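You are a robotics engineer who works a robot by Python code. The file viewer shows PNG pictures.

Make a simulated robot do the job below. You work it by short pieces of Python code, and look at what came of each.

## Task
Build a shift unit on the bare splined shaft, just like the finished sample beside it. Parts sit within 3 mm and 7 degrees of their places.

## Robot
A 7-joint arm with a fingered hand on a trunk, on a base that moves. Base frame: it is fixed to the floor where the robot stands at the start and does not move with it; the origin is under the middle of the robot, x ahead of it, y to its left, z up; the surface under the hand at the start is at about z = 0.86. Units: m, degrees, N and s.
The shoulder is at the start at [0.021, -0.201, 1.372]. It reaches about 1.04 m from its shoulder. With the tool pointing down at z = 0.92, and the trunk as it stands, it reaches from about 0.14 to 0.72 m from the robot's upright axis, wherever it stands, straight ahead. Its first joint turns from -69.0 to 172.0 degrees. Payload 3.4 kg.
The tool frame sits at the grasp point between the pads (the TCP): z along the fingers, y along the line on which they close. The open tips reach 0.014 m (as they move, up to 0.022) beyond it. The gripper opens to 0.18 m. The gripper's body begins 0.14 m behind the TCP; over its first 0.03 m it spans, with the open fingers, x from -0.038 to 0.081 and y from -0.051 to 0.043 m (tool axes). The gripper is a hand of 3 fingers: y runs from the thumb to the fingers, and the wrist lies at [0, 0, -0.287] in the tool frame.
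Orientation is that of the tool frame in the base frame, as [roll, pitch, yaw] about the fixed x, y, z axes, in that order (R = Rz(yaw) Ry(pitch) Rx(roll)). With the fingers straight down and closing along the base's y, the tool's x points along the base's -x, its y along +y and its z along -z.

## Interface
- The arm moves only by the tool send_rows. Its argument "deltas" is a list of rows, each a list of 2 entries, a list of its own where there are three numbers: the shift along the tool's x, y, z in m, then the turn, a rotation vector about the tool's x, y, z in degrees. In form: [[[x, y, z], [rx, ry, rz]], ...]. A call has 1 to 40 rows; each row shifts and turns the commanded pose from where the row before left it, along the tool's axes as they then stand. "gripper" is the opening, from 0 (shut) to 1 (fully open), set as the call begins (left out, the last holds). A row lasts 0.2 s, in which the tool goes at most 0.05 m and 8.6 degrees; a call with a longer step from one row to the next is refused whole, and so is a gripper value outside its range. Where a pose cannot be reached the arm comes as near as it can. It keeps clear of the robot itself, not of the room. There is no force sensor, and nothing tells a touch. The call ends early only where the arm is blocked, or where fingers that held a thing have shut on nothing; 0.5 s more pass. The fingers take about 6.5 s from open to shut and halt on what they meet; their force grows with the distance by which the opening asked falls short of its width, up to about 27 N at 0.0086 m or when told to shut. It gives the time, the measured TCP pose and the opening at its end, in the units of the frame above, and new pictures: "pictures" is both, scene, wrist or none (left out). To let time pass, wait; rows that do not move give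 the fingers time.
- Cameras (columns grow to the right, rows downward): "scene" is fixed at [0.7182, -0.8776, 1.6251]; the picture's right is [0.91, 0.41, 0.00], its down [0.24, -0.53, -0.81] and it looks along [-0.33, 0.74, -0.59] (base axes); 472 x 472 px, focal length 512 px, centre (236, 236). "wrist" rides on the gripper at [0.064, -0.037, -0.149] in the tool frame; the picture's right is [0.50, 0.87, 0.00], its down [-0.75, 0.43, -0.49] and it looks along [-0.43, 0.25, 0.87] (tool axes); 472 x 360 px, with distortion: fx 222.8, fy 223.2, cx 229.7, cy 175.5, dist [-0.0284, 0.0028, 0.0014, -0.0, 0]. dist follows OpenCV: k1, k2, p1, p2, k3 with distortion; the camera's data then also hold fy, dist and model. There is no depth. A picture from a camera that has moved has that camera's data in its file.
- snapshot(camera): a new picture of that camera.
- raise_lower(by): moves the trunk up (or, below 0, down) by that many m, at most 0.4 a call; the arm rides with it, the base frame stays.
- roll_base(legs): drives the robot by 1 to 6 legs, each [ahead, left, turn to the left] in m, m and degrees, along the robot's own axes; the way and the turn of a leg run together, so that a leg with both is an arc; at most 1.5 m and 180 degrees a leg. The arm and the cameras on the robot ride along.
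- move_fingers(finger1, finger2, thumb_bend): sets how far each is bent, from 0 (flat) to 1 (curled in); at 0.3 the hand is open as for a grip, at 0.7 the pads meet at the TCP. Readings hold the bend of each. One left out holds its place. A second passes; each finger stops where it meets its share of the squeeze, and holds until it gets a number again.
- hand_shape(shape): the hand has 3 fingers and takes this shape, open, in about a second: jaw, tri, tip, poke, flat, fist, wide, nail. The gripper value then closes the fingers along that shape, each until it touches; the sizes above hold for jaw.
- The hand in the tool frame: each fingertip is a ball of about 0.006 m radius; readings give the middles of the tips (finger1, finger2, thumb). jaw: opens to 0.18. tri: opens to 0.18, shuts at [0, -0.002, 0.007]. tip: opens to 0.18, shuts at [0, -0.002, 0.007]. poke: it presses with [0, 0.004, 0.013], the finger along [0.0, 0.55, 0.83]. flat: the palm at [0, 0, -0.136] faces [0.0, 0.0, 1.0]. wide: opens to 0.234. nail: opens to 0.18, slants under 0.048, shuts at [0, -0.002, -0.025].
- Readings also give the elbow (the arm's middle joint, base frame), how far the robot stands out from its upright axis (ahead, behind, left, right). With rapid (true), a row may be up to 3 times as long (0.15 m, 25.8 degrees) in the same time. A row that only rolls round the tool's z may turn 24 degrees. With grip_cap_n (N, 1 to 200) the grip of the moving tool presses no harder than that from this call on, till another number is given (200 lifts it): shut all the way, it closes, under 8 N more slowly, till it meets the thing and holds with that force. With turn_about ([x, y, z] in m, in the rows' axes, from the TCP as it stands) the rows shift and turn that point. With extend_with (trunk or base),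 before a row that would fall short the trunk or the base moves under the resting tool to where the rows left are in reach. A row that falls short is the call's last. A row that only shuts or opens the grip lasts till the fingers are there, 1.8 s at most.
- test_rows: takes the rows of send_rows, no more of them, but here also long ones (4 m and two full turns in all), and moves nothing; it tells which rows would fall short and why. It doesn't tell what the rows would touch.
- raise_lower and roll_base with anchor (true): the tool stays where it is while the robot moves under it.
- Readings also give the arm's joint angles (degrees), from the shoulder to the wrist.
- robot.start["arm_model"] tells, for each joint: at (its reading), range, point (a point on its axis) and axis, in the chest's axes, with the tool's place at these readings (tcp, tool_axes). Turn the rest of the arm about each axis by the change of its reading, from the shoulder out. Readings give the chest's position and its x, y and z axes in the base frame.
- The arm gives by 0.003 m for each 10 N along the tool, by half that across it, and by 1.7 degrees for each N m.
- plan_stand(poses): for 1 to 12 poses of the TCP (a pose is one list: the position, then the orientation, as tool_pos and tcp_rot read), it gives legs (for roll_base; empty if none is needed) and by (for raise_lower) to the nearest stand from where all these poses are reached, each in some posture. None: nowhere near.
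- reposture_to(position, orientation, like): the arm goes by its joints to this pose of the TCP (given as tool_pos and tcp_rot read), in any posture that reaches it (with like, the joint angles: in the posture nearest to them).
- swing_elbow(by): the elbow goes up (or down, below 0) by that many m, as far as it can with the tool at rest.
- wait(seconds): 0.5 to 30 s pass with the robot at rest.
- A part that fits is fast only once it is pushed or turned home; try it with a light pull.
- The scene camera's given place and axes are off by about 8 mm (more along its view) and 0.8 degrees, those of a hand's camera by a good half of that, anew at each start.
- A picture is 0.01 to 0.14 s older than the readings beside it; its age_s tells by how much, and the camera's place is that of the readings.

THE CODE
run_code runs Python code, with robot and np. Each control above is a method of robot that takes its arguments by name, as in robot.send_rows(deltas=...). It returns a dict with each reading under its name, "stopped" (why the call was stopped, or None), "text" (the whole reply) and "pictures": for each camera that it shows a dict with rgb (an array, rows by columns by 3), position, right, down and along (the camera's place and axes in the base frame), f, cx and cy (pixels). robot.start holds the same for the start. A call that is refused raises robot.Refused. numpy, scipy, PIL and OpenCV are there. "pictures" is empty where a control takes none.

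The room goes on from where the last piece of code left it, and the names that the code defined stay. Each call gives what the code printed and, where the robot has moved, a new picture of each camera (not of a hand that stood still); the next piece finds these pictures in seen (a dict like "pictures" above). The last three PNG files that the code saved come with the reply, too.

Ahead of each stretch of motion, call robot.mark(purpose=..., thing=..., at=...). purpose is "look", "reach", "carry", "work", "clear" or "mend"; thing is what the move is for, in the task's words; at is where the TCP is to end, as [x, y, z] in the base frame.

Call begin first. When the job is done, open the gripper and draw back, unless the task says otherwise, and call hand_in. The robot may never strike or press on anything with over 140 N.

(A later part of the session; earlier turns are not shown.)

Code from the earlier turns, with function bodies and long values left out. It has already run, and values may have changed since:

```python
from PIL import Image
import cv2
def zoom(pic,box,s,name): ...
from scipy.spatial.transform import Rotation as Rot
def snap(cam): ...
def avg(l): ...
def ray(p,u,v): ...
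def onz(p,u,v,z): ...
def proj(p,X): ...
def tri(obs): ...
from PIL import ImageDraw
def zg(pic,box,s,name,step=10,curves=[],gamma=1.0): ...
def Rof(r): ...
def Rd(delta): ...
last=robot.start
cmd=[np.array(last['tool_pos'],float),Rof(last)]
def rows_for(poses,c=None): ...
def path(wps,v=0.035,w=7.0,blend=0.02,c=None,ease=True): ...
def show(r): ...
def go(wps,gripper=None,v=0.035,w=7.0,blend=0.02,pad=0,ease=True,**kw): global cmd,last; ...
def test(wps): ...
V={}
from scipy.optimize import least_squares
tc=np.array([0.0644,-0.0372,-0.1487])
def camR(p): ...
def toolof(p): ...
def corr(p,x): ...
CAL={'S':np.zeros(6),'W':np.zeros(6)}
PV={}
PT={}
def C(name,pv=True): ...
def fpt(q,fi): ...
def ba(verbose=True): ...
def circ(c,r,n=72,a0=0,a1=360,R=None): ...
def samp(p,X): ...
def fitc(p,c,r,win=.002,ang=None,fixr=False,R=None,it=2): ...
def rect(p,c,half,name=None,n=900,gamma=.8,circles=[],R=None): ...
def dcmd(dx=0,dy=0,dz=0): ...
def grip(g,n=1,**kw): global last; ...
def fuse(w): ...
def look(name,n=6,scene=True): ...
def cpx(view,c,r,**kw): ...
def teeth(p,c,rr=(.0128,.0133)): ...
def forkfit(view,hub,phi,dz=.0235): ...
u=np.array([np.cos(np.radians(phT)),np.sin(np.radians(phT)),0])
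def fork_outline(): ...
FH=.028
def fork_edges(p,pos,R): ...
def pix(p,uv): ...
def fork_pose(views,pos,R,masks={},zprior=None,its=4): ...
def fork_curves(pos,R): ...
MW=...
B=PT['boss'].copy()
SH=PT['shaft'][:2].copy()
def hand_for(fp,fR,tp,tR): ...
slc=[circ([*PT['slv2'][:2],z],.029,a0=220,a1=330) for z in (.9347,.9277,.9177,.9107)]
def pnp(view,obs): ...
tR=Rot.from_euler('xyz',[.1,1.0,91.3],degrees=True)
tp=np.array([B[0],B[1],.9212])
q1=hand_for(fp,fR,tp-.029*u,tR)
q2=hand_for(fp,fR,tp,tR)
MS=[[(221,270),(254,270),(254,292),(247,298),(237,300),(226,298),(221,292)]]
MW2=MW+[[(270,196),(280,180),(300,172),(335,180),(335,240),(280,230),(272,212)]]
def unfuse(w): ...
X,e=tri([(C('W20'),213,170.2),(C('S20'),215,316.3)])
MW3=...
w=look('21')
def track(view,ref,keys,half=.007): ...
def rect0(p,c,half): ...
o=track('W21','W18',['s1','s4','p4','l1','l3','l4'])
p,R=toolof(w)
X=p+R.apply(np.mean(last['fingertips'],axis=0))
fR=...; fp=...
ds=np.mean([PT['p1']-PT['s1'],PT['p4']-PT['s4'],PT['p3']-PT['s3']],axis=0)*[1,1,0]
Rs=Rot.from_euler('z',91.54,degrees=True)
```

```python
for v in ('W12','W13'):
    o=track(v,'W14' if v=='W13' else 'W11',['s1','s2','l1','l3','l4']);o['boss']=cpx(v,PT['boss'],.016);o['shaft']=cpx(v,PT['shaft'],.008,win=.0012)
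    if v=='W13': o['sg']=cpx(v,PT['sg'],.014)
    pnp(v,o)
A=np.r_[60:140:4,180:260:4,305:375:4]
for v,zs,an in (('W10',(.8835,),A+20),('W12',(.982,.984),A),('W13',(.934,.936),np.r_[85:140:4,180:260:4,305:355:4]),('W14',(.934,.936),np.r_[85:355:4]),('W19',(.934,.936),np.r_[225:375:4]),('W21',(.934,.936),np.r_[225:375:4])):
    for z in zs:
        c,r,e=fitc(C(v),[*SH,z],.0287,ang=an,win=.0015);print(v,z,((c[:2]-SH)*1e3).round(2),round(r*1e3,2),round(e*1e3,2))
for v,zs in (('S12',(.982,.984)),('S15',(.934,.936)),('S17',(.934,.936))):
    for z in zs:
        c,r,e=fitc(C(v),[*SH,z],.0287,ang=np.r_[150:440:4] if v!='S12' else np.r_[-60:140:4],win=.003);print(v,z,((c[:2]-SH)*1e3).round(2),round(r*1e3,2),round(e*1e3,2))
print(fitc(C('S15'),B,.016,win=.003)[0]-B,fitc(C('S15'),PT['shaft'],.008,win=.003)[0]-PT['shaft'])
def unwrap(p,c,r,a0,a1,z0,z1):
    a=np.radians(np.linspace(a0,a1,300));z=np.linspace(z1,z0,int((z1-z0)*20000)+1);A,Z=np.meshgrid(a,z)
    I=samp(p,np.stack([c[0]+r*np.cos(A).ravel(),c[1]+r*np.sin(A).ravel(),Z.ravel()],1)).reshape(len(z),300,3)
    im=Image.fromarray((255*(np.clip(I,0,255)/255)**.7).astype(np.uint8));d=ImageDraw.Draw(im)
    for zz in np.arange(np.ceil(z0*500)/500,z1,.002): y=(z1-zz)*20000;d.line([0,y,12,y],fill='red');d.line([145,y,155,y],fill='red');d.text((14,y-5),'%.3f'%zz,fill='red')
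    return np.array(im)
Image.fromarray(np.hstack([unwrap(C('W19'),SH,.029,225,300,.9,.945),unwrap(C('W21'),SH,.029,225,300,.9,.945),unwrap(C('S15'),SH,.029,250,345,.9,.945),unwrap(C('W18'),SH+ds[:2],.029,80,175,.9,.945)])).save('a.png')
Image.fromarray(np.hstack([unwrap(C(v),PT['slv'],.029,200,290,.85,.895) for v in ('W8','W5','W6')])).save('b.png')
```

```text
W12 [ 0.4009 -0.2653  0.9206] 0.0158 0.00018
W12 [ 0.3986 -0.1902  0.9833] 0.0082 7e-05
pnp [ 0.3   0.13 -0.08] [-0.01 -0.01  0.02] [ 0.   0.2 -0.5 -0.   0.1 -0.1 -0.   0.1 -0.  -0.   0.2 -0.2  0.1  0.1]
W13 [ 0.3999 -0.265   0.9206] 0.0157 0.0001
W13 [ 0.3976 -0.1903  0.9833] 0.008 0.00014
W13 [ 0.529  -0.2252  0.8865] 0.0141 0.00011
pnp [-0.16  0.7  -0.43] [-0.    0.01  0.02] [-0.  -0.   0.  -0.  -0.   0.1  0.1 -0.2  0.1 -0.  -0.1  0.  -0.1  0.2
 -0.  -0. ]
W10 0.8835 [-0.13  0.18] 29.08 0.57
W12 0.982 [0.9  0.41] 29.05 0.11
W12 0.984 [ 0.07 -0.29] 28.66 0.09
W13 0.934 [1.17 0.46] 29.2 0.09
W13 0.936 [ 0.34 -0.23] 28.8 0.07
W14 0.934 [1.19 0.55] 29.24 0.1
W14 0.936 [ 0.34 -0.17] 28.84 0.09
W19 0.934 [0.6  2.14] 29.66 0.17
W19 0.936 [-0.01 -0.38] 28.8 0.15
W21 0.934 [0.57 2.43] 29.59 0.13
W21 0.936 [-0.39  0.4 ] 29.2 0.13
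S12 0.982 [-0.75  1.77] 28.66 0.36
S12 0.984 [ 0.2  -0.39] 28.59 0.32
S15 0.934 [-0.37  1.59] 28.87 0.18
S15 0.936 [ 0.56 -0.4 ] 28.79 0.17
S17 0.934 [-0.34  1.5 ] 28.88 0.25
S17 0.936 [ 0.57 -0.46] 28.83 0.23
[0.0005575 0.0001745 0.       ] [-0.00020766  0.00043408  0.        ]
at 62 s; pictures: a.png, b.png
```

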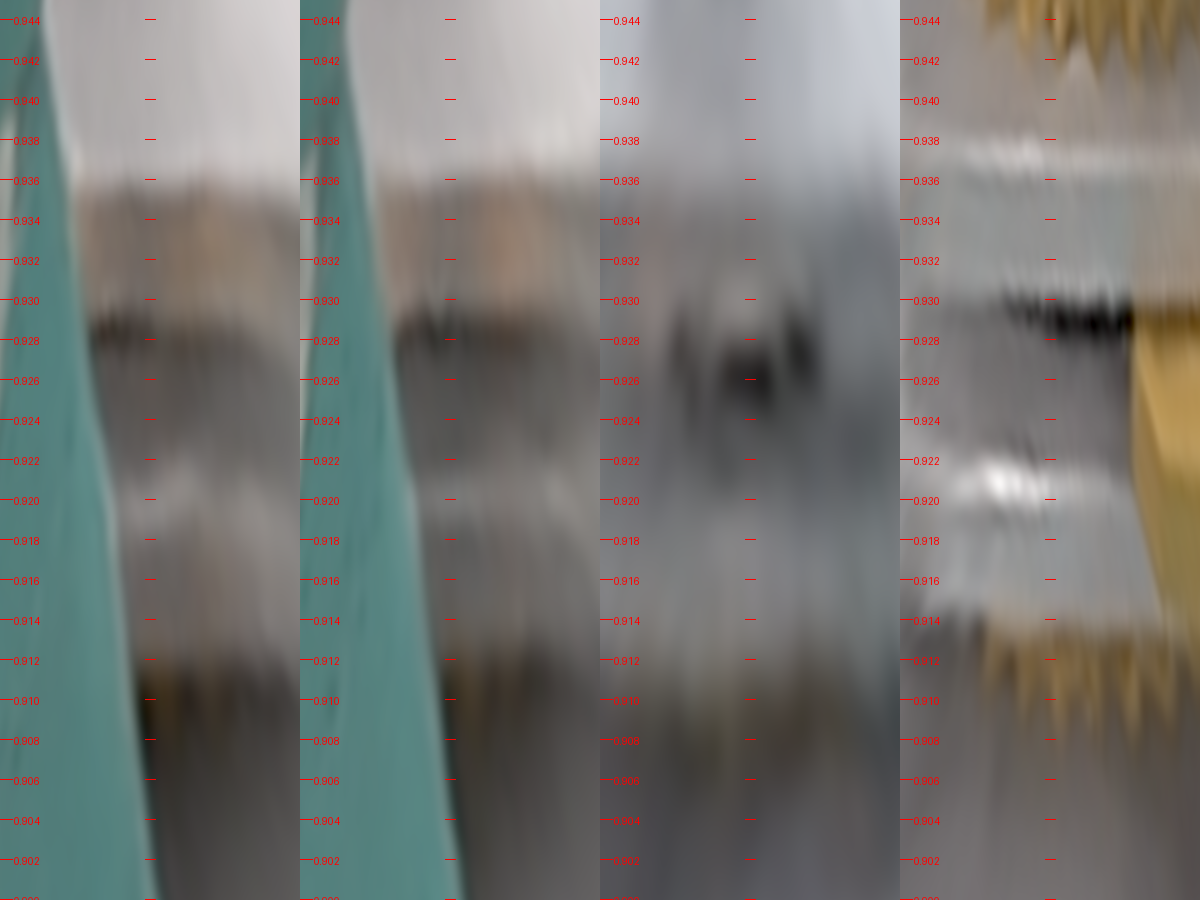

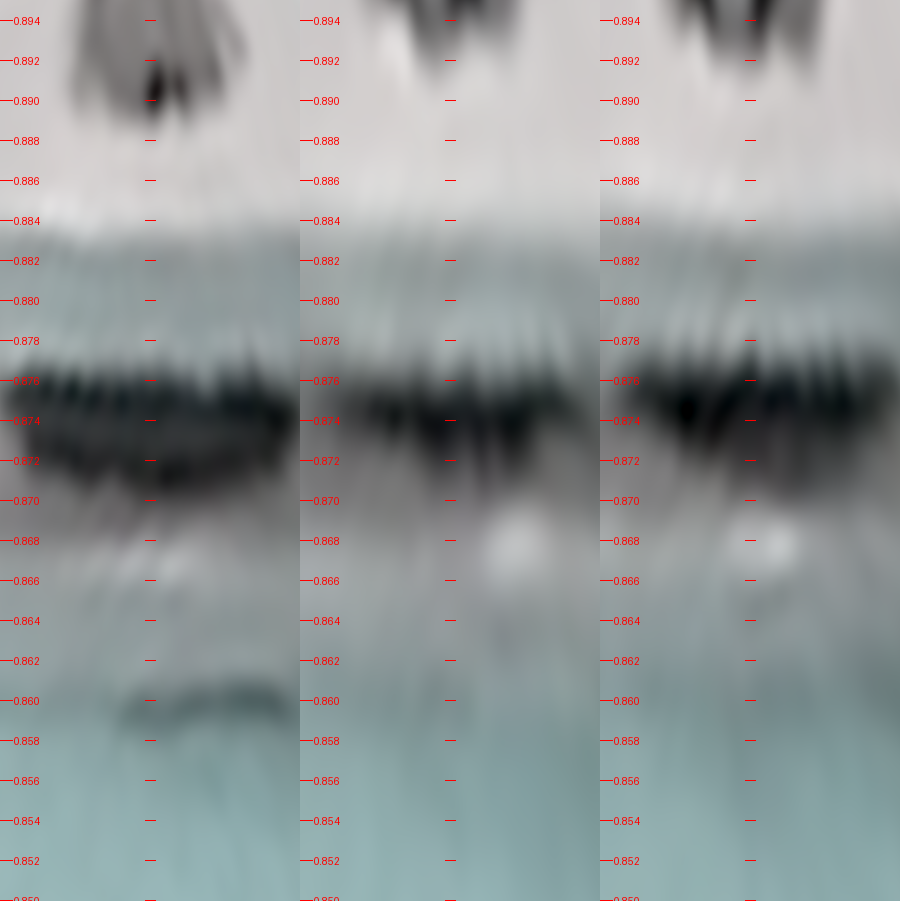

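```python
slc=[circ([*SH,z],.029,a0=220,a1=330) for z in (.936,.9288,.9198,.912)]
tR=Rot.from_euler('xyz',[.15,1.6,91.45],degrees=True);tp=np.array([B[0],B[1],.9238])-.032*u
q=hand_for(fp,fR,tp,tR);print(q[0]-cmd[0],q[1].as_euler('xyz',degrees=True))
robot.mark(purpose='mend',thing='shift fork',at=q[0].tolist())
go([(*q,.003)],w=1.5)
MW4=[[(232,146),(270,140),(300,138),(400,160),(400,300),(324,300),(324,198),(277,170),(236,170)],[(170,138),(214,141),(214,160),(204,170),(170,180)]]
def forkcheck(name,tp,tR,mw=MW4,ms=MS):
    w=look(name);print(last['fingertips'])
    pnp('W'+name,track('W'+name,'W18',['s1','s4','p4','l1','l3','l4']))
    fp,fR=fork_pose(['W'+name,'S'+name],tp,tR,{'W'+name:mw,'S'+name:ms},its=6)
    zg(C('W'+name),(180,110,340,240),7,'a.png',gamma=.8,curves=fork_curves(fp,fR)+slc[:1])
    zg(C('S'+name),(190,265,270,340),13,'c.png',gamma=.8,curves=fork_curves(fp,fR))
    return fp,fR
fp,fR=forkcheck('22',tp,tR)
```

```text
[-0.00015088  0.00642863  0.00150752] [-179.59529975    2.57337127  176.79084378]
t 63.3 pos [0.3991, -0.2934, 0.9464] rot [-179.4, 2.5, 176.7] open 0.0262 err mm [-0.5 -1.4  0.1] stopped None
tool [ 0.3996 -0.2922  0.9468] [-179.43    2.5   176.63]
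[[0.0097, 0.005, 0.0053], [-0.0139, 0.0079, 0.0063], [-0.0001, -0.0203, 0.0065]]
pnp [-0.2  -0.47 -0.24] [ 0.04 -0.01  0.02] [ 0.1  0.  -0.  -0.1 -0.1 -0.3  0.1  0.1 -0.1  0.1]
['W22', 'S22'] pos [ 0.4025 -0.2976  0.9237] rpy [-0.15  1.38 90.76] n [164, 223] med 0.65 sd [0.13 0.1  0.15] [0.12 0.22 0.12]
   tips bottom [[0.3733, -0.208, 0.9215], [0.4293, -0.2072, 0.9216], [0.4015, -0.2226, 0.9219]]
at 63 s; pictures: scene, wrist, a.png, c.png
```

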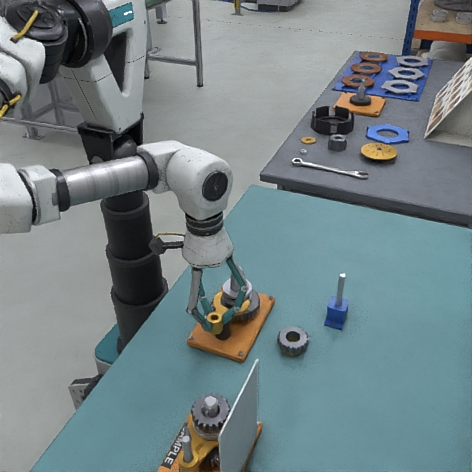

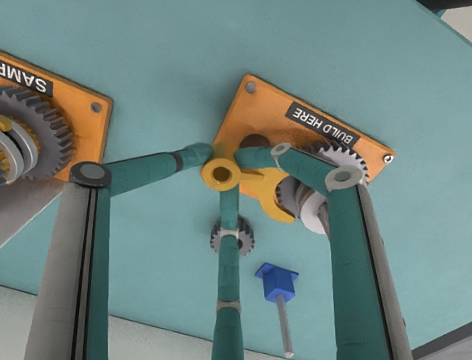

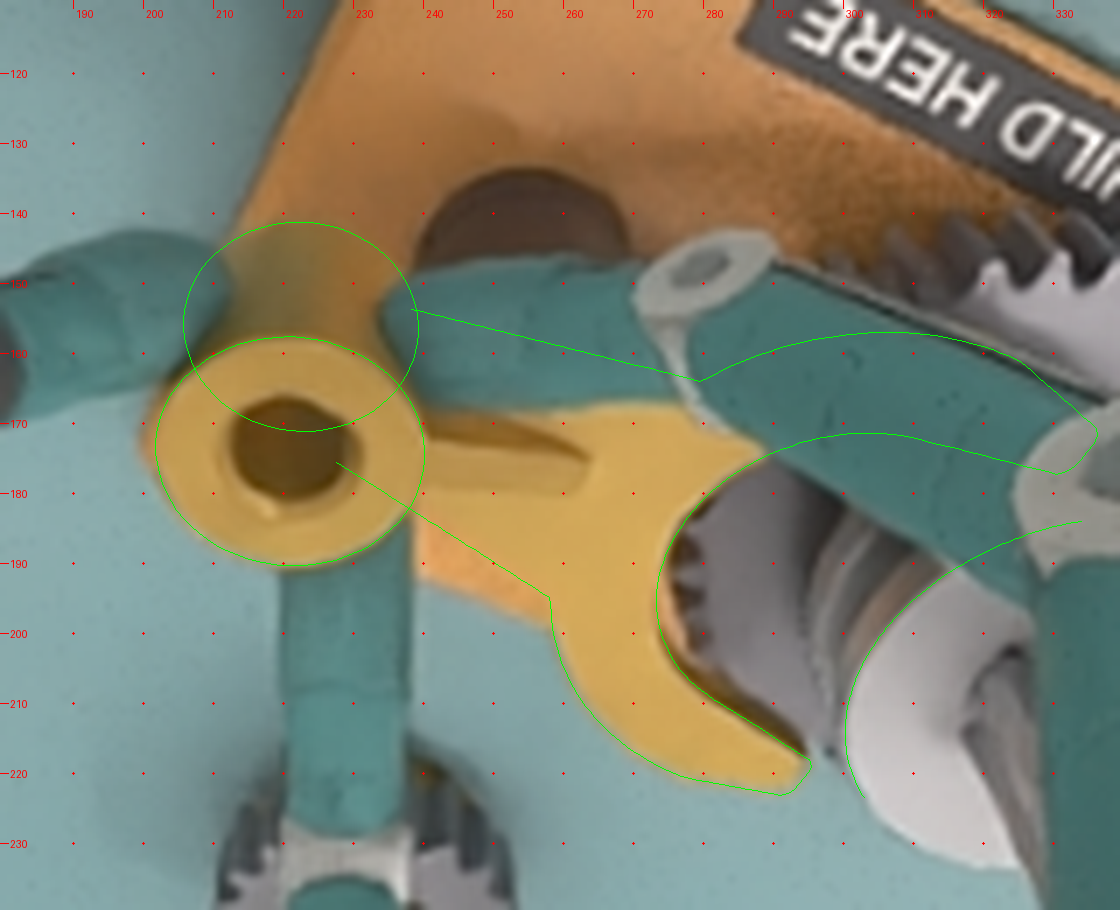

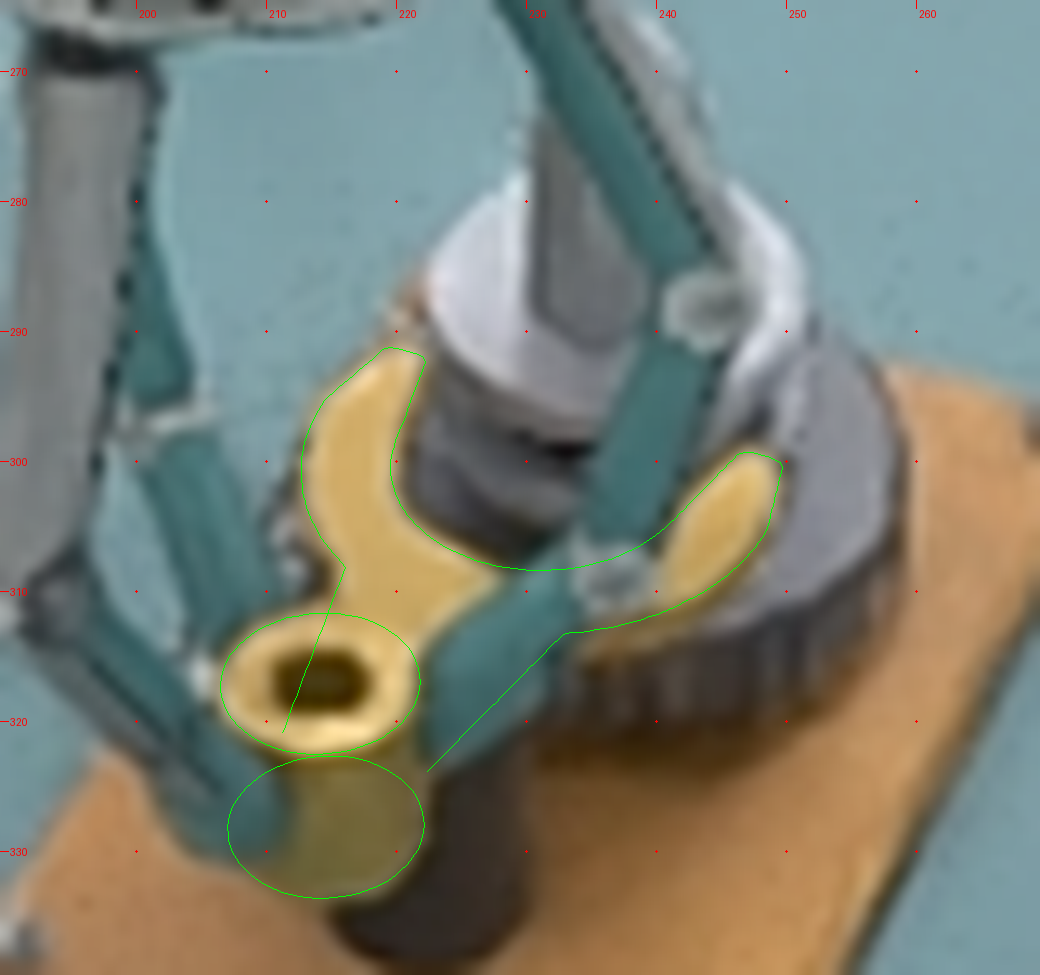

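```python
tR=Rot.from_euler('xyz',[0,1.5,91.45],degrees=True);tp=np.array([B[0],B[1],.9237])-.020*u
q1=hand_for(fp,fR,tp-.009*u,tR);q=hand_for(fp,fR,tp,tR);print(q[0]-cmd[0])
robot.mark(purpose='carry',thing='shift fork',at=(q[0]+.02*u).tolist())
go([(*q1,.002),(*q,.0025)],blend=.002)
MW5=MW4+[[(286,180),(335,180),(335,240),(290,230),(286,210)]]
fp,fR=forkcheck('23',tp,tR,MW5)
```

```text
[-1.29804419e-03  1.25950928e-02 -3.24992471e-05]
t 65.3 pos [0.3974, -0.2805, 0.9477] rot [-179.5, 2.3, 177.4] open 0.025 err mm [-1.  -1.1  1.4] stopped None
tool [ 0.3979 -0.2795  0.9472] [-179.52    2.36  177.38]
[[0.0097, 0.005, 0.0053], [-0.0134, 0.0083, 0.006], [-0.0001, -0.0203, 0.0065]]
pnp [-0.31 -0.63  0.05] [ 0.05 -0.02 -0.01] [-0.  -0.1  0.  -0.1 -0.  -0.1  0.1  0.  -0.2  0.1]
['W23', 'S23'] pos [ 0.4007 -0.2845  0.9236] rpy [ 0.29  1.28 90.91] n [153, 183] med 0.64 sd [0.15 0.08 0.16] [0.13 0.24 0.13]
   tips bottom [[0.3713, -0.195, 0.9217], [0.4273, -0.1941, 0.9214], [0.3995, -0.2096, 0.9219]]
at 65 s; pictures: scene, wrist, a.png, c.png
```

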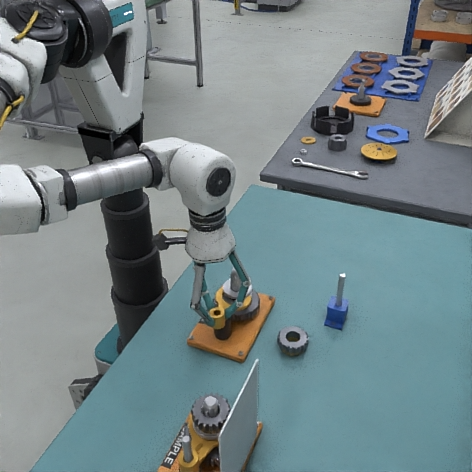

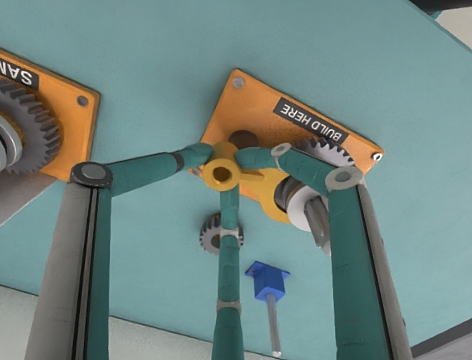

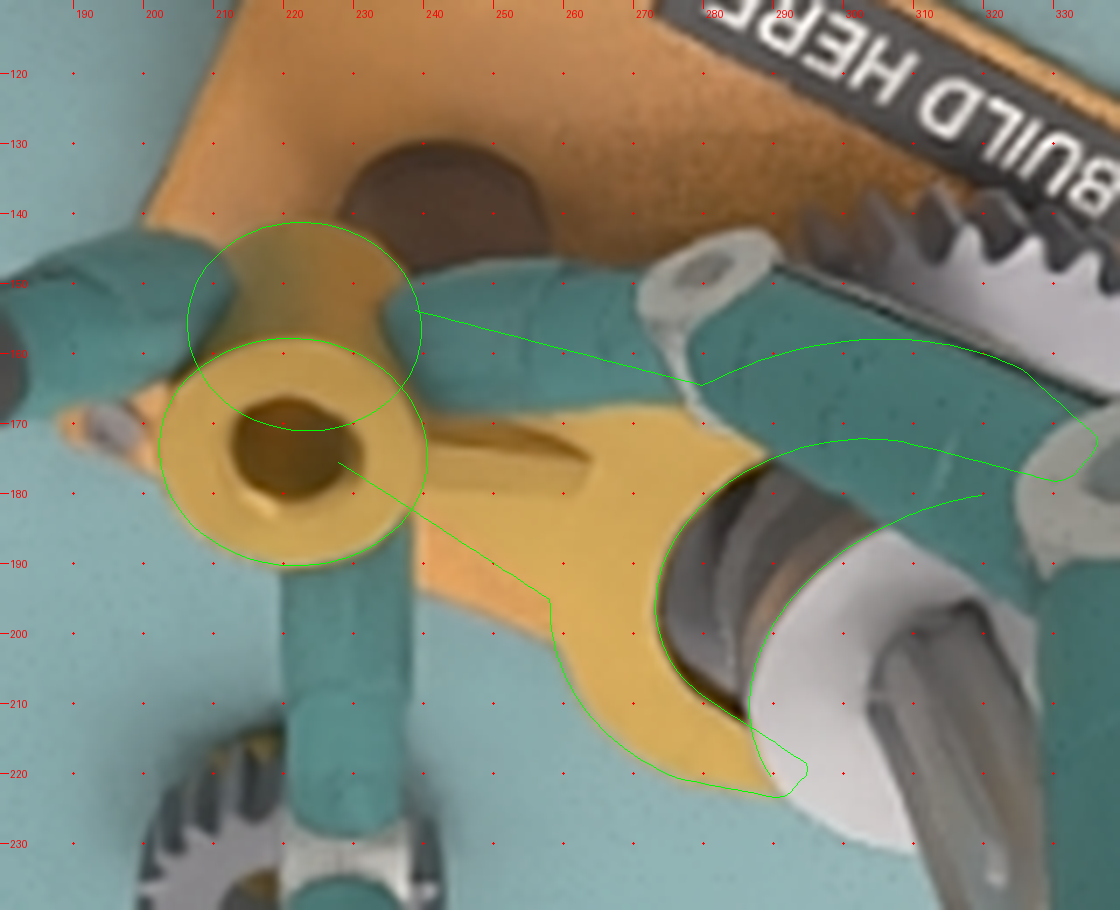

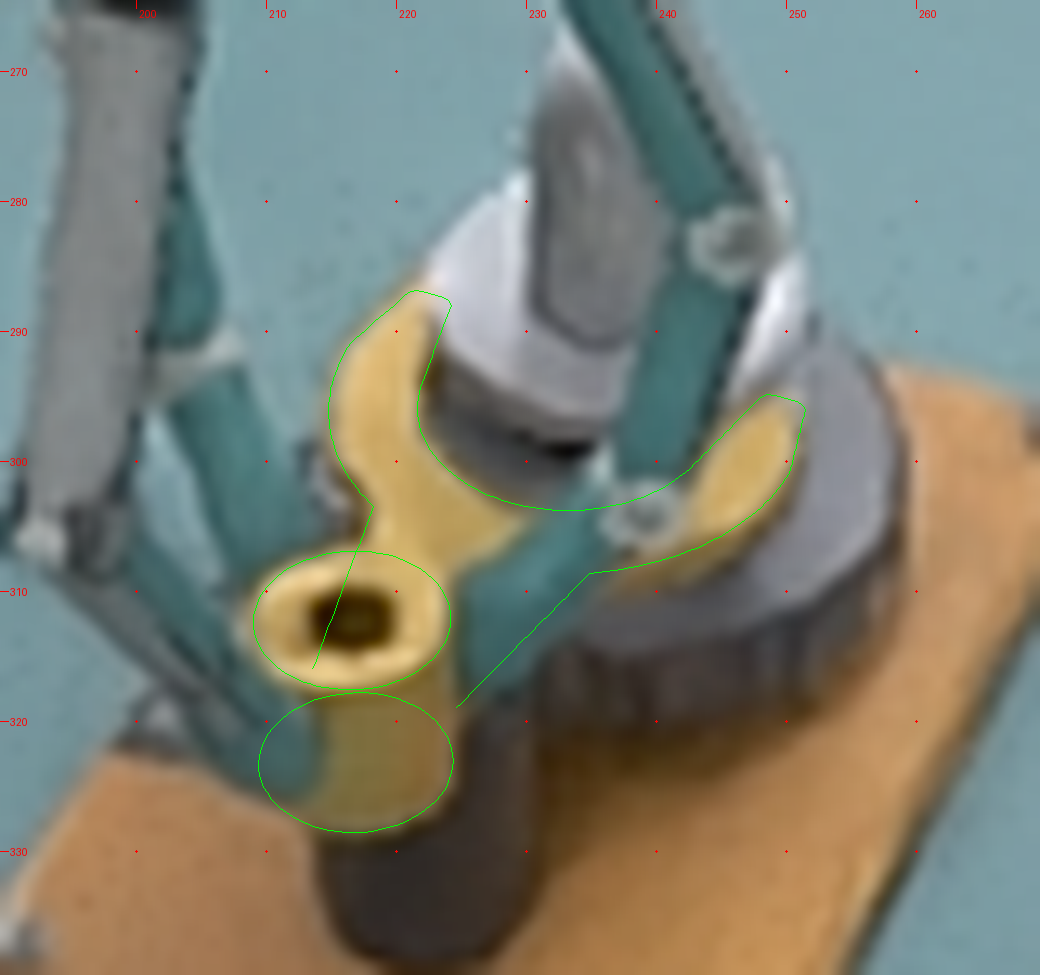

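```python
tR=Rot.from_euler('xyz',[0.2,.7,91.35],degrees=True);tp=np.array([B[0],B[1],.9222])
q=hand_for(fp,fR,tp,tR);print(q[0]-cmd[0])
go([(*q,.004)])
fp,fR=forkcheck('24',tp,tR,MW4+[[(268,196),(278,176),(300,168),(335,180),(335,240),(280,230),(270,212)]])
g=cpx('W24',fp+[0,0,FH],.0139);s=cpx('S24',fp+[0,0,FH],.0065,win=.003);print(tri([(C('W24'),*g),(C('S24'),*s)]),B)
```

```text
[-0.0001658   0.01930007 -0.00131359]
t 67.2 pos [0.3964, -0.2602, 0.9454] rot [179.9, 2.6, 177.8] open 0.0249 err mm [-1.8 -0.1  0.5] stopped None
tool [ 0.397  -0.2598  0.9451] [179.88   2.6  177.81]
[[0.0097, 0.005, 0.0053], [-0.0134, 0.0083, 0.006], [-0.0001, -0.0203, 0.0065]]
pnp [-0.8  -0.05 -0.16] [ 0.01 -0.08 -0.05] [ 0.5 -0.3 -0.  -0.1 -0.1  0.2 -0.2 -0.1  0.1  0.2 -0.2  0.1]
['W24', 'S24'] pos [ 0.4009 -0.265   0.9218] rpy [ 0.15 -0.21 91.54] n [99, 134] med 0.63 sd [0.24 0.15 0.2 ] [0.28 0.44 0.19]
   tips bottom [[0.3705, -0.1758, 0.9222], [0.4265, -0.1742, 0.9221], [0.3989, -0.19, 0.9221]]
W24 [ 0.401  -0.2651  0.9498] 0.0139 0.00011
S24 [ 0.4007 -0.2647  0.9498] 0.0068 0.00031
(array([ 0.40086764, -0.26505099,  0.95012081]), [array([0.1, 0.1]), array([-0.,  0.])]) [ 0.40063293 -0.26498073  0.92059742]
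at 67 s; pictures: scene, wrist, a.png, c.png
```

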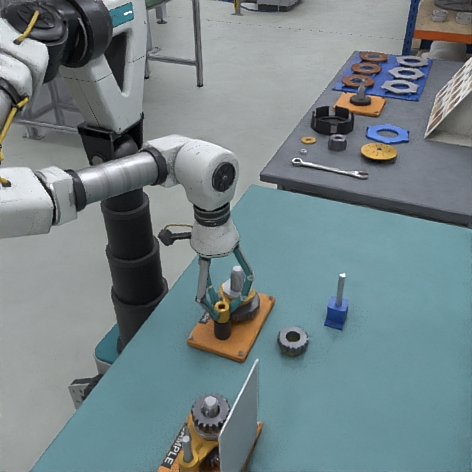

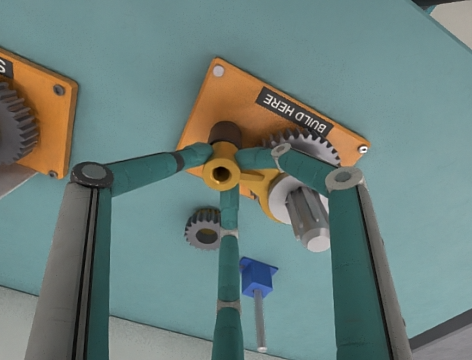

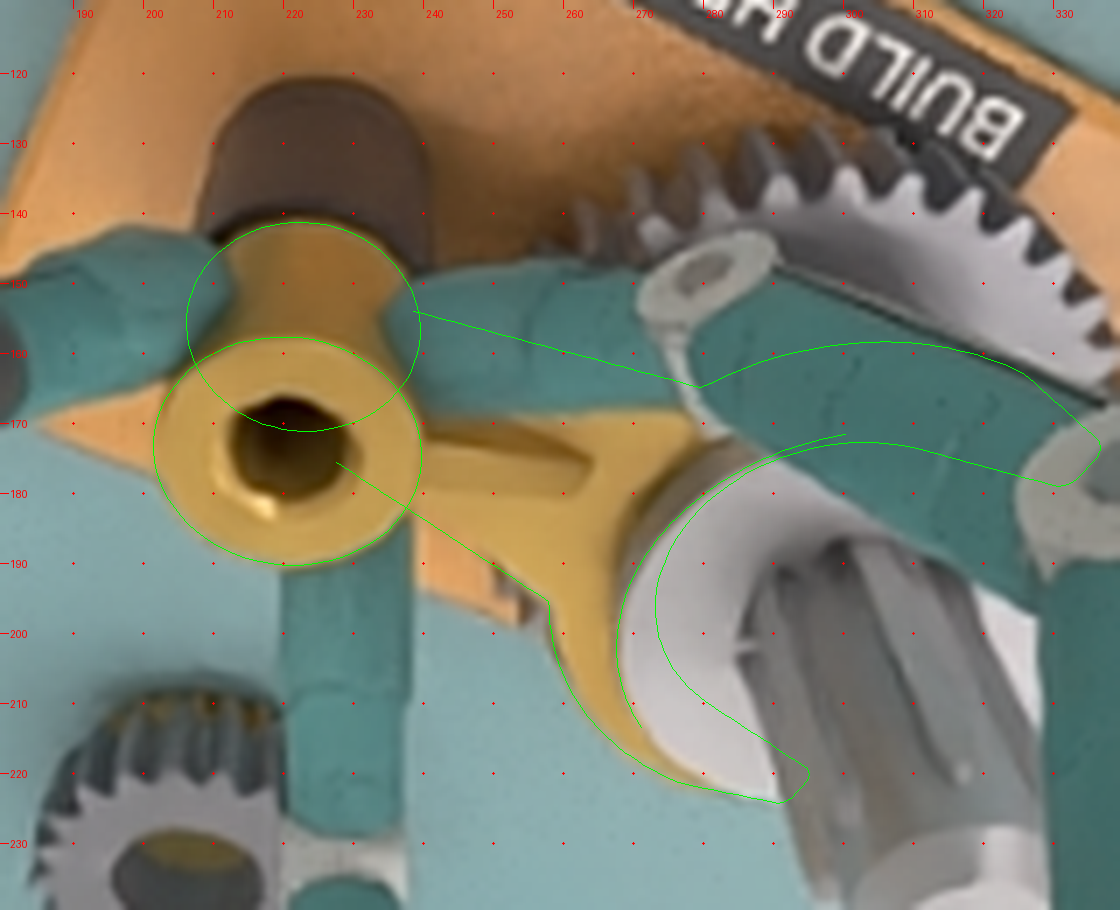

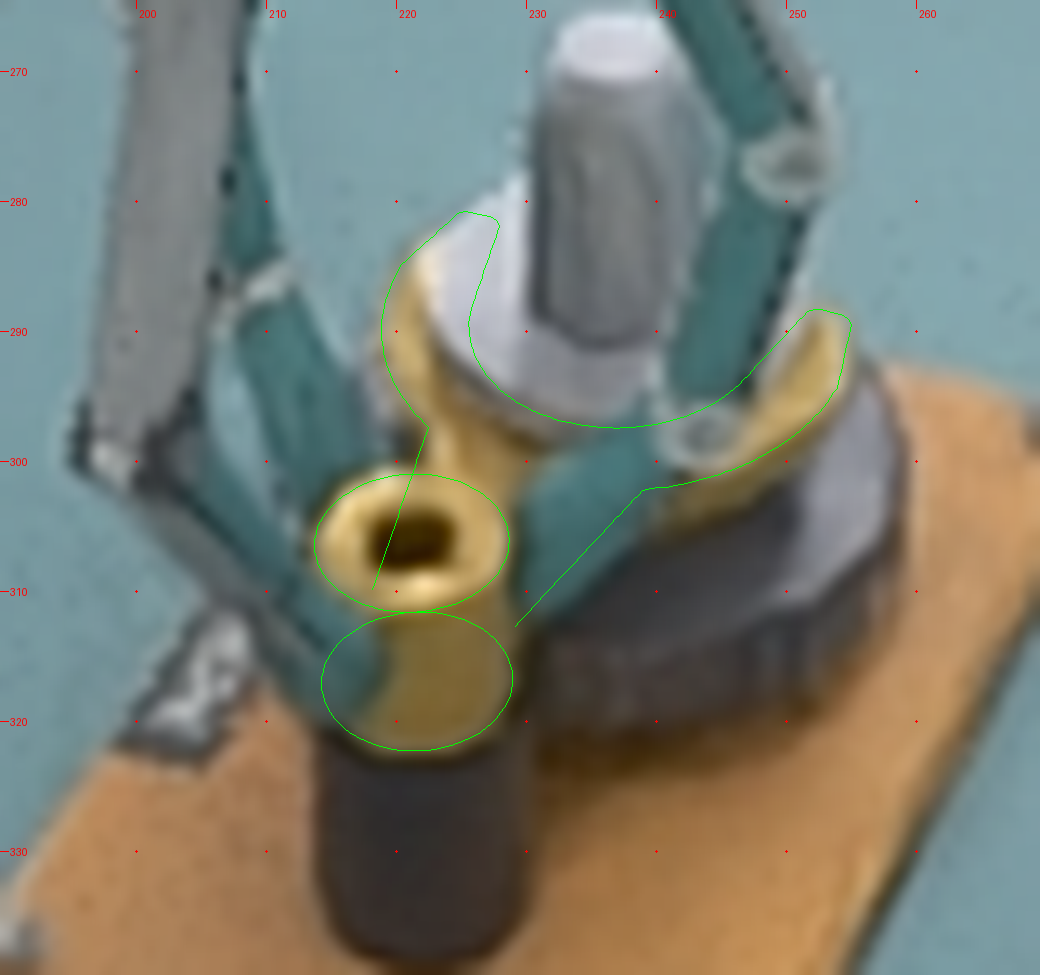

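```python
go([(dcmd(dx=-.0002,dz=-.0018),cmd[1],.001)])
b=last['bend'];print(b,last['fingertips'])
robot.mark(purpose='clear',thing='shift fork',at=dcmd(dz=.07).tolist())
last=robot.move_fingers(finger1=b[0]-.045,finger2=b[1]-.04,thumb_bend=b[2]-.04);show(last)
MW6=MW4+[[(268,196),(278,176),(300,168),(335,180),(335,240),(280,230),(270,212)]]
fp,fR=forkcheck('25',B,tR,MW6)
g=cpx('W25',fp+[0,0,FH],.0139);s=cpx('S25',fp+[0,0,FH],.0065,win=.003);print(tri([(C('W25'),*g),(C('S25'),*s)]),B)
```

```text
t 67.8 pos [0.3965, -0.2603, 0.9454] rot [179.9, 2.6, 177.8] open 0.0249 err mm [-1.5 -0.2  2.3] stopped None
[0.69, 0.66, 0.64] [[0.0097, 0.005, 0.0053], [-0.0134, 0.0083, 0.006], [-0.0001, -0.0203, 0.0065]]
t 69.0 pos [0.397, -0.2601, 0.9441] rot [179.8, 2.6, 177.8] open 0.0279 err mm [-1.  0.  1.] stopped None
tool [ 0.3975 -0.2595  0.944 ] [179.82   2.58 177.77]
[[0.0184, 0.0101, 0.0064], [-0.0223, 0.0119, 0.0072], [0.0, -0.0297, 0.007]]
pnp [-0.36 -0.2   0.15] [ 0.01 -0.02 -0.02] [ 0.4 -0.   0.   0.1 -0.3 -0.2  0.1  0.1 -0.4 -0. ]
['W25', 'S25'] pos [ 0.4005 -0.265   0.9218] rpy [8.000e-02 1.740e+00 9.057e+01] n [103, 120] med 0.65 sd [0.22 0.17 0.16] [0.33 0.46 0.19]
   tips bottom [[0.3716, -0.1754, 0.9191], [0.4276, -0.1748, 0.919], [0.3998, -0.1901, 0.9195]]
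W25 [ 0.4006 -0.2645  0.9498] 0.0139 0.00022
S25 [ 0.3994 -0.2642  0.9498] 0.0076 0.00016
(array([ 0.39989327, -0.26488184,  0.9508098 ]), [array([-0.1, -0.2]), array([ 0.1, -0.1])]) [ 0.40063293 -0.26498073  0.92059742]
at 69 s; pictures: scene, wrist, a.png, c.png
```

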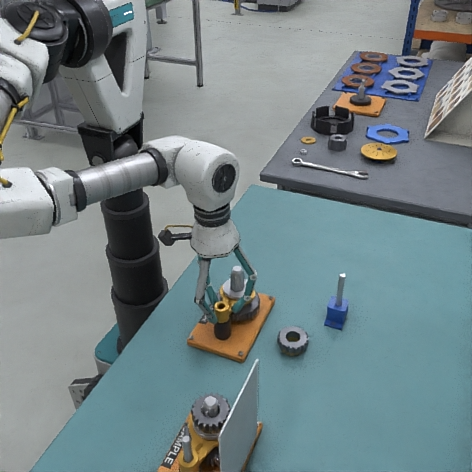

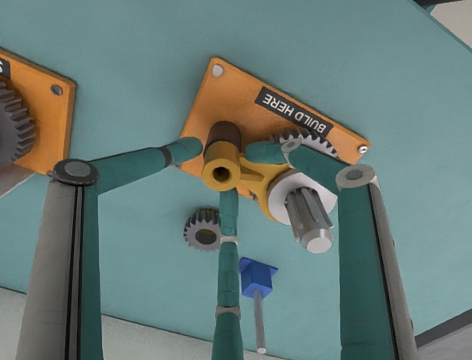

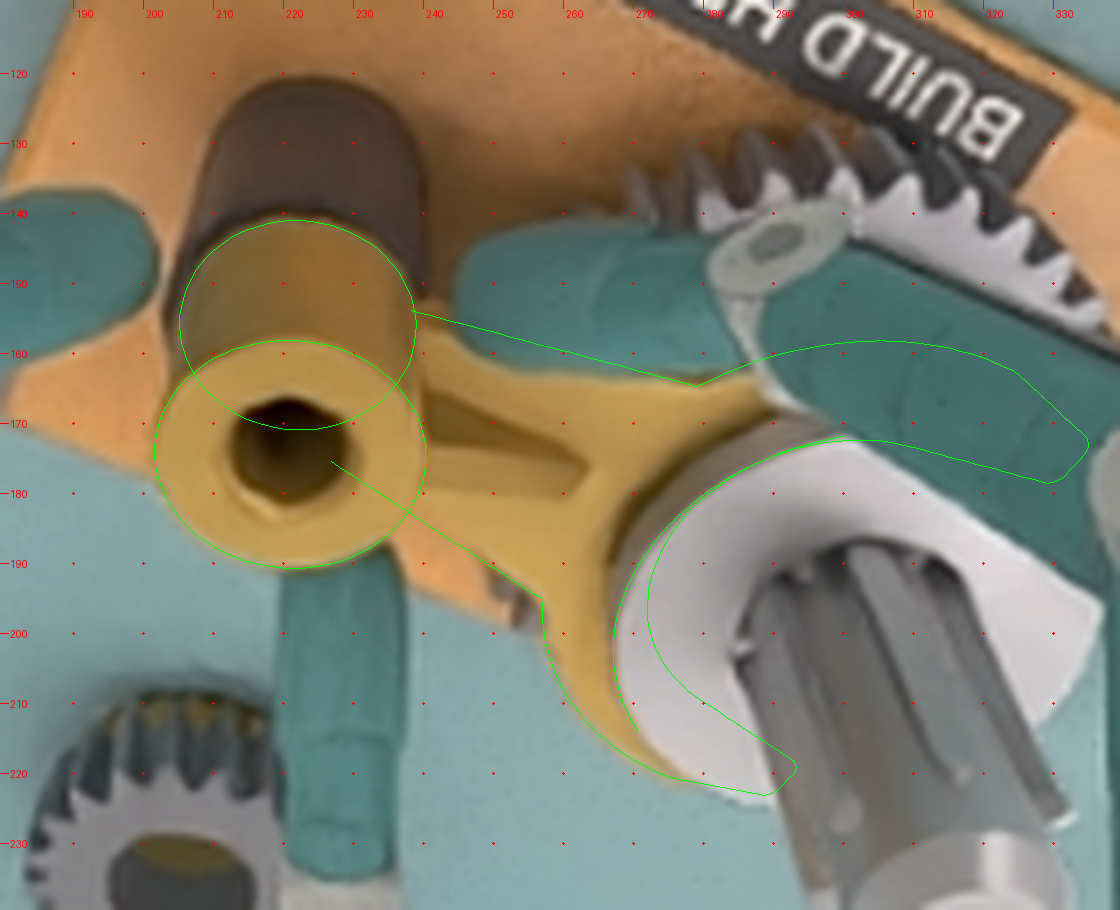

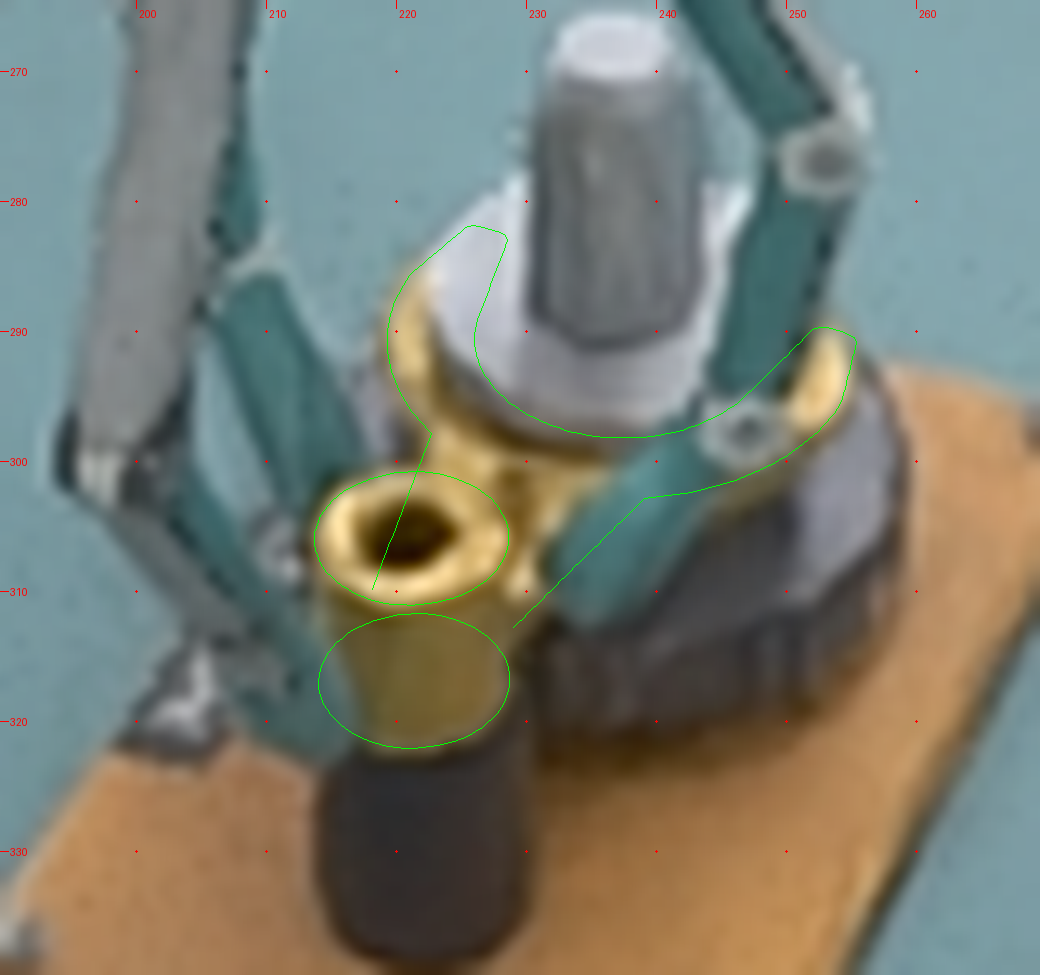

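```python
RL=PT['rail'].copy()
robot.mark(purpose='reach',thing='shift rail',at=[RL[0],RL[1],0.951])
go([(dcmd(dz=.03),cmd[1],.015),(dcmd(dz=.08),Rd(-5),.025),((RL[0],RL[1],1.025),Rd(-20)),((RL[0],RL[1],.985),Rd(-20),.018)],gripper=0.27,blend=.025)
w=look('26');print(last['fingertips'])
zg(w,(0,0,472,360),3,'b.png',gamma=.8,step=20)
print(fitc(C('W26'),RL,.0046,win=.0008),fitc(C('W26'),RL-[0,0,.002],.006,win=.001))
rect(C('W26'),RL,.02,'a.png',n=600,circles=[.0046,.006])
fork_pose(['S26','W25'],fp,fR,{'W25':MW6,'S26':MS})
zg(C('S26'),(190,255,275,345),11,'c.png',gamma=.8)
```

```text
t 72.9 pos [0.5848, -0.1134, 0.9854] rot [-179.8, 0.2, 160.1] open 0.0484 err mm [-1.7  0.9  0.4] stopped None
tool [ 0.5856 -0.1137  0.9852] [-179.78    0.2   160.12]
[[0.027, 0.0152, 0.0072], [-0.0262, 0.015, 0.0079], [-0.0001, -0.0303, 0.0073]]
(array([ 0.58621187, -0.11460385,  0.97234475]), np.float64(0.004455265879980203), np.float64(0.00012070194983984086)) (array([ 0.58610398, -0.11400018,  0.97034475]), np.float64(0.005422696473560279), np.float64(0.00033045953970592705))
['S26', 'W25'] pos [ 0.4003 -0.2651  0.9221] rpy [ 0.31  1.43 90.58] n [176, 104] med 0.61 sd [0.21 0.15 0.18] [0.27 0.41 0.17]
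   tips bottom [[0.3714, -0.1754, 0.92], [0.4274, -0.1748, 0.9197], [0.3995, -0.1901, 0.9202]]
at 73 s; pictures: scene, wrist, b.png, a.png, c.png
```

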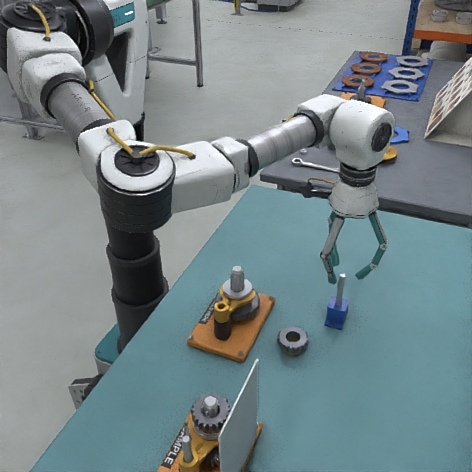

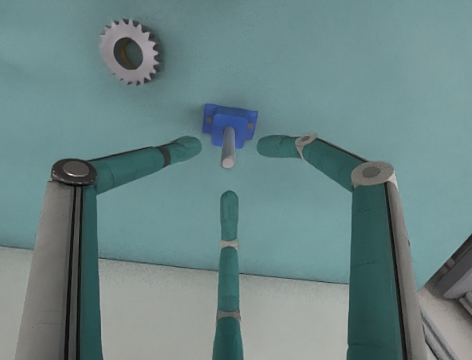

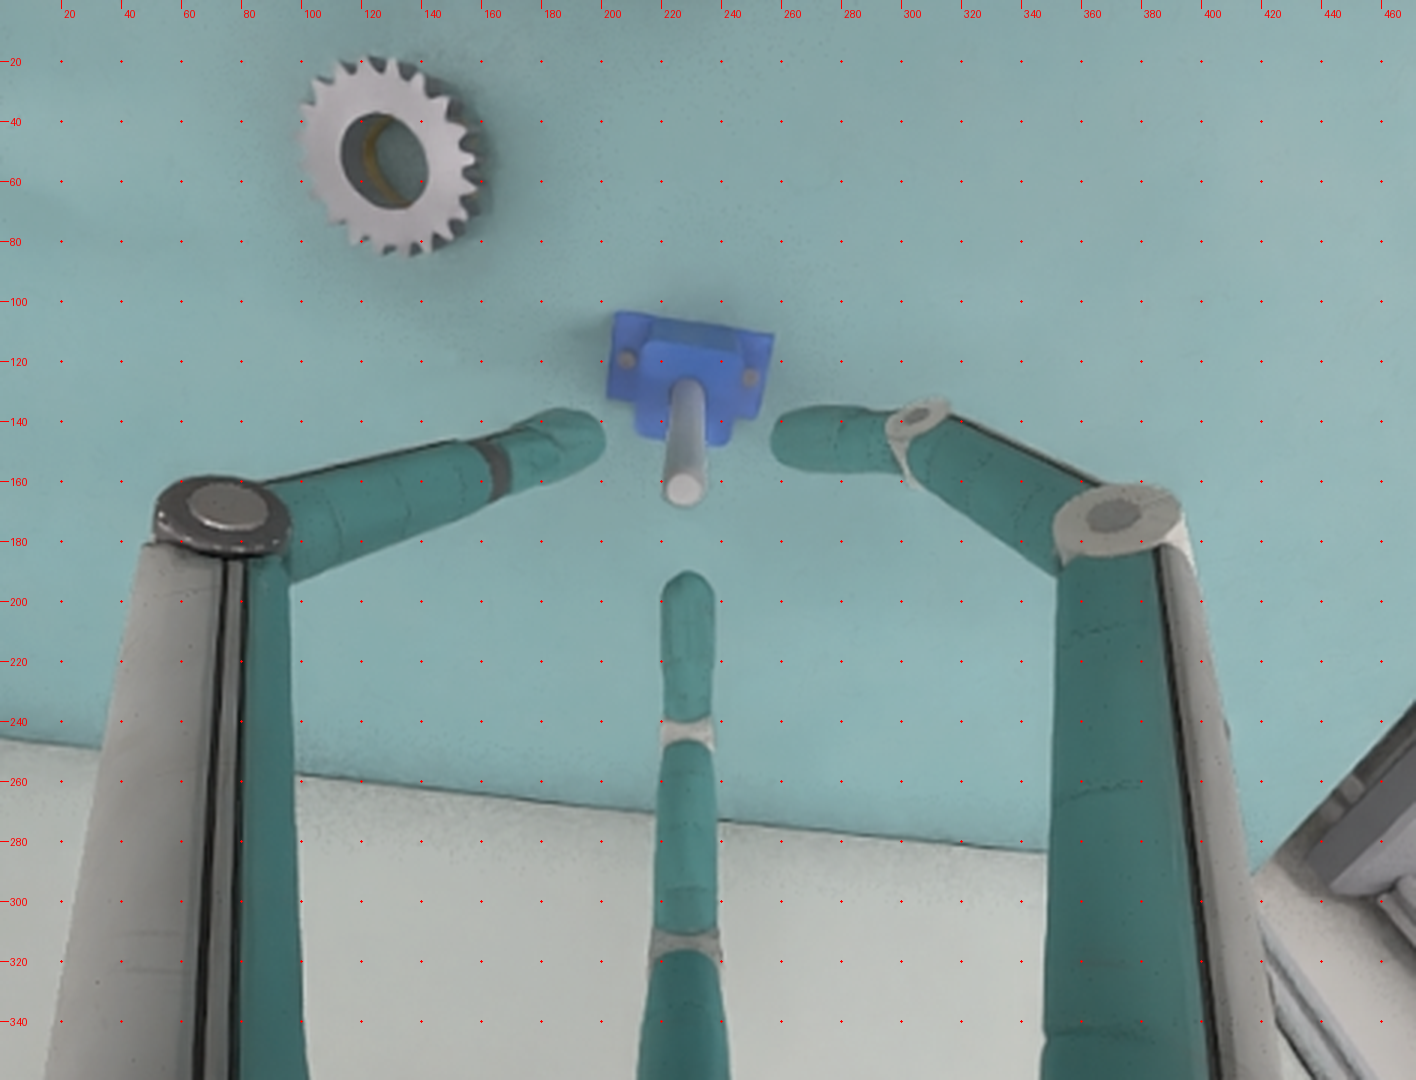

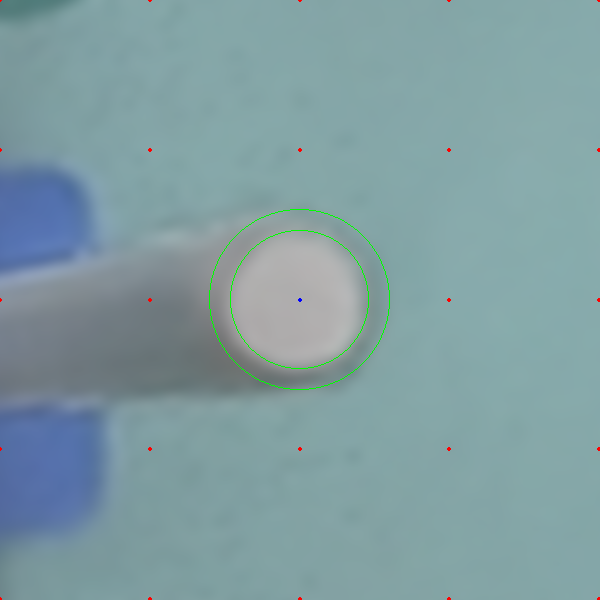

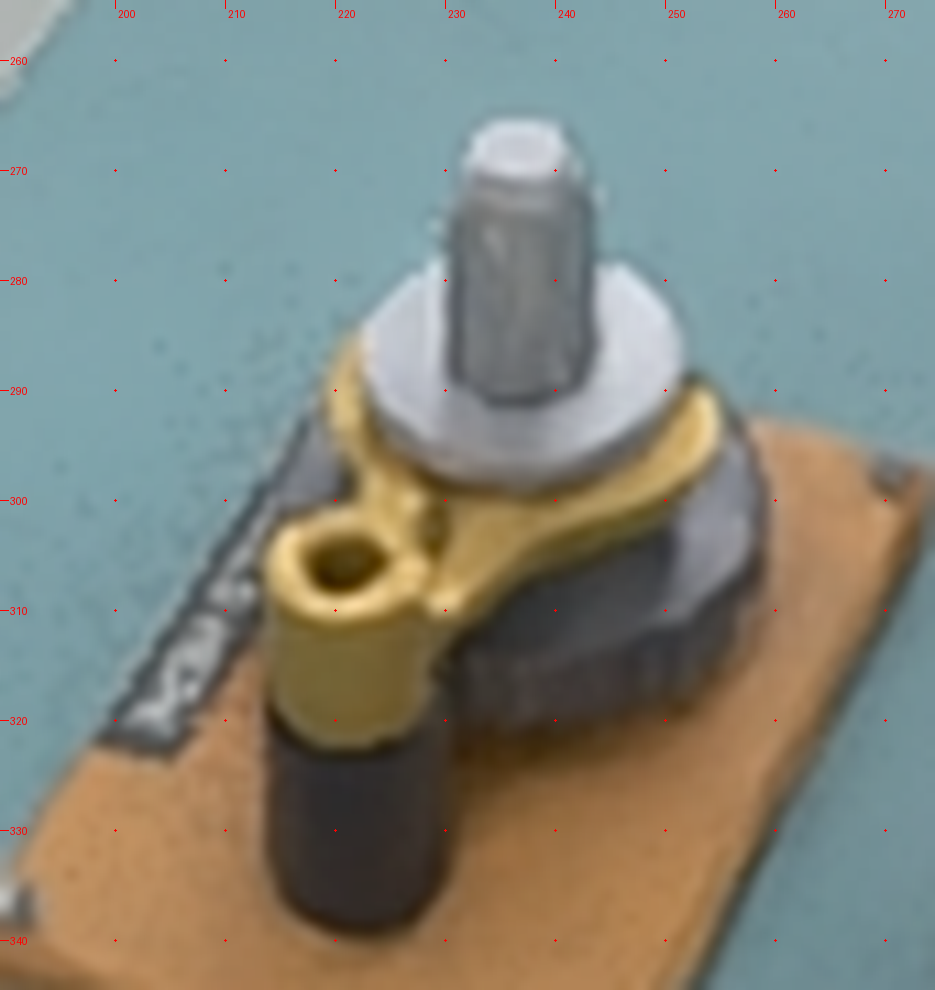

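```python
go([((cmd[0][0]+.0002,cmd[0][1]-.0014,.951),Rd(-20),.009)],gripper=0.14)
grip(0.0,grip_cap_n=15)
w=look('27')
zg(w,(170,110,290,230),8,'a.png',gamma=.8)
zg(V['S27'],(305,245,385,335),11,'b.png',gamma=.8)
```

```text
t 74.5 pos [0.5862, -0.116, 0.9524] rot [-179.8, 0.2, 160.1] open 0.0249 err mm [-0.5 -0.3  1.4] stopped None
t 76.0 pos [0.5862, -0.116, 0.9519] rot [-179.8, 0.2, 160.1] open 0.008 err mm [-0.5 -0.3  0.9] stopped None
[[0.0071, 0.0042, 0.0076], [-0.0099, 0.0063, 0.0073], [0.0003, -0.0068, 0.0062]]
tool [ 0.5868 -0.1156  0.9512] [-179.78    0.23  160.13]
at 76 s; pictures: scene, wrist, a.png, b.png
```

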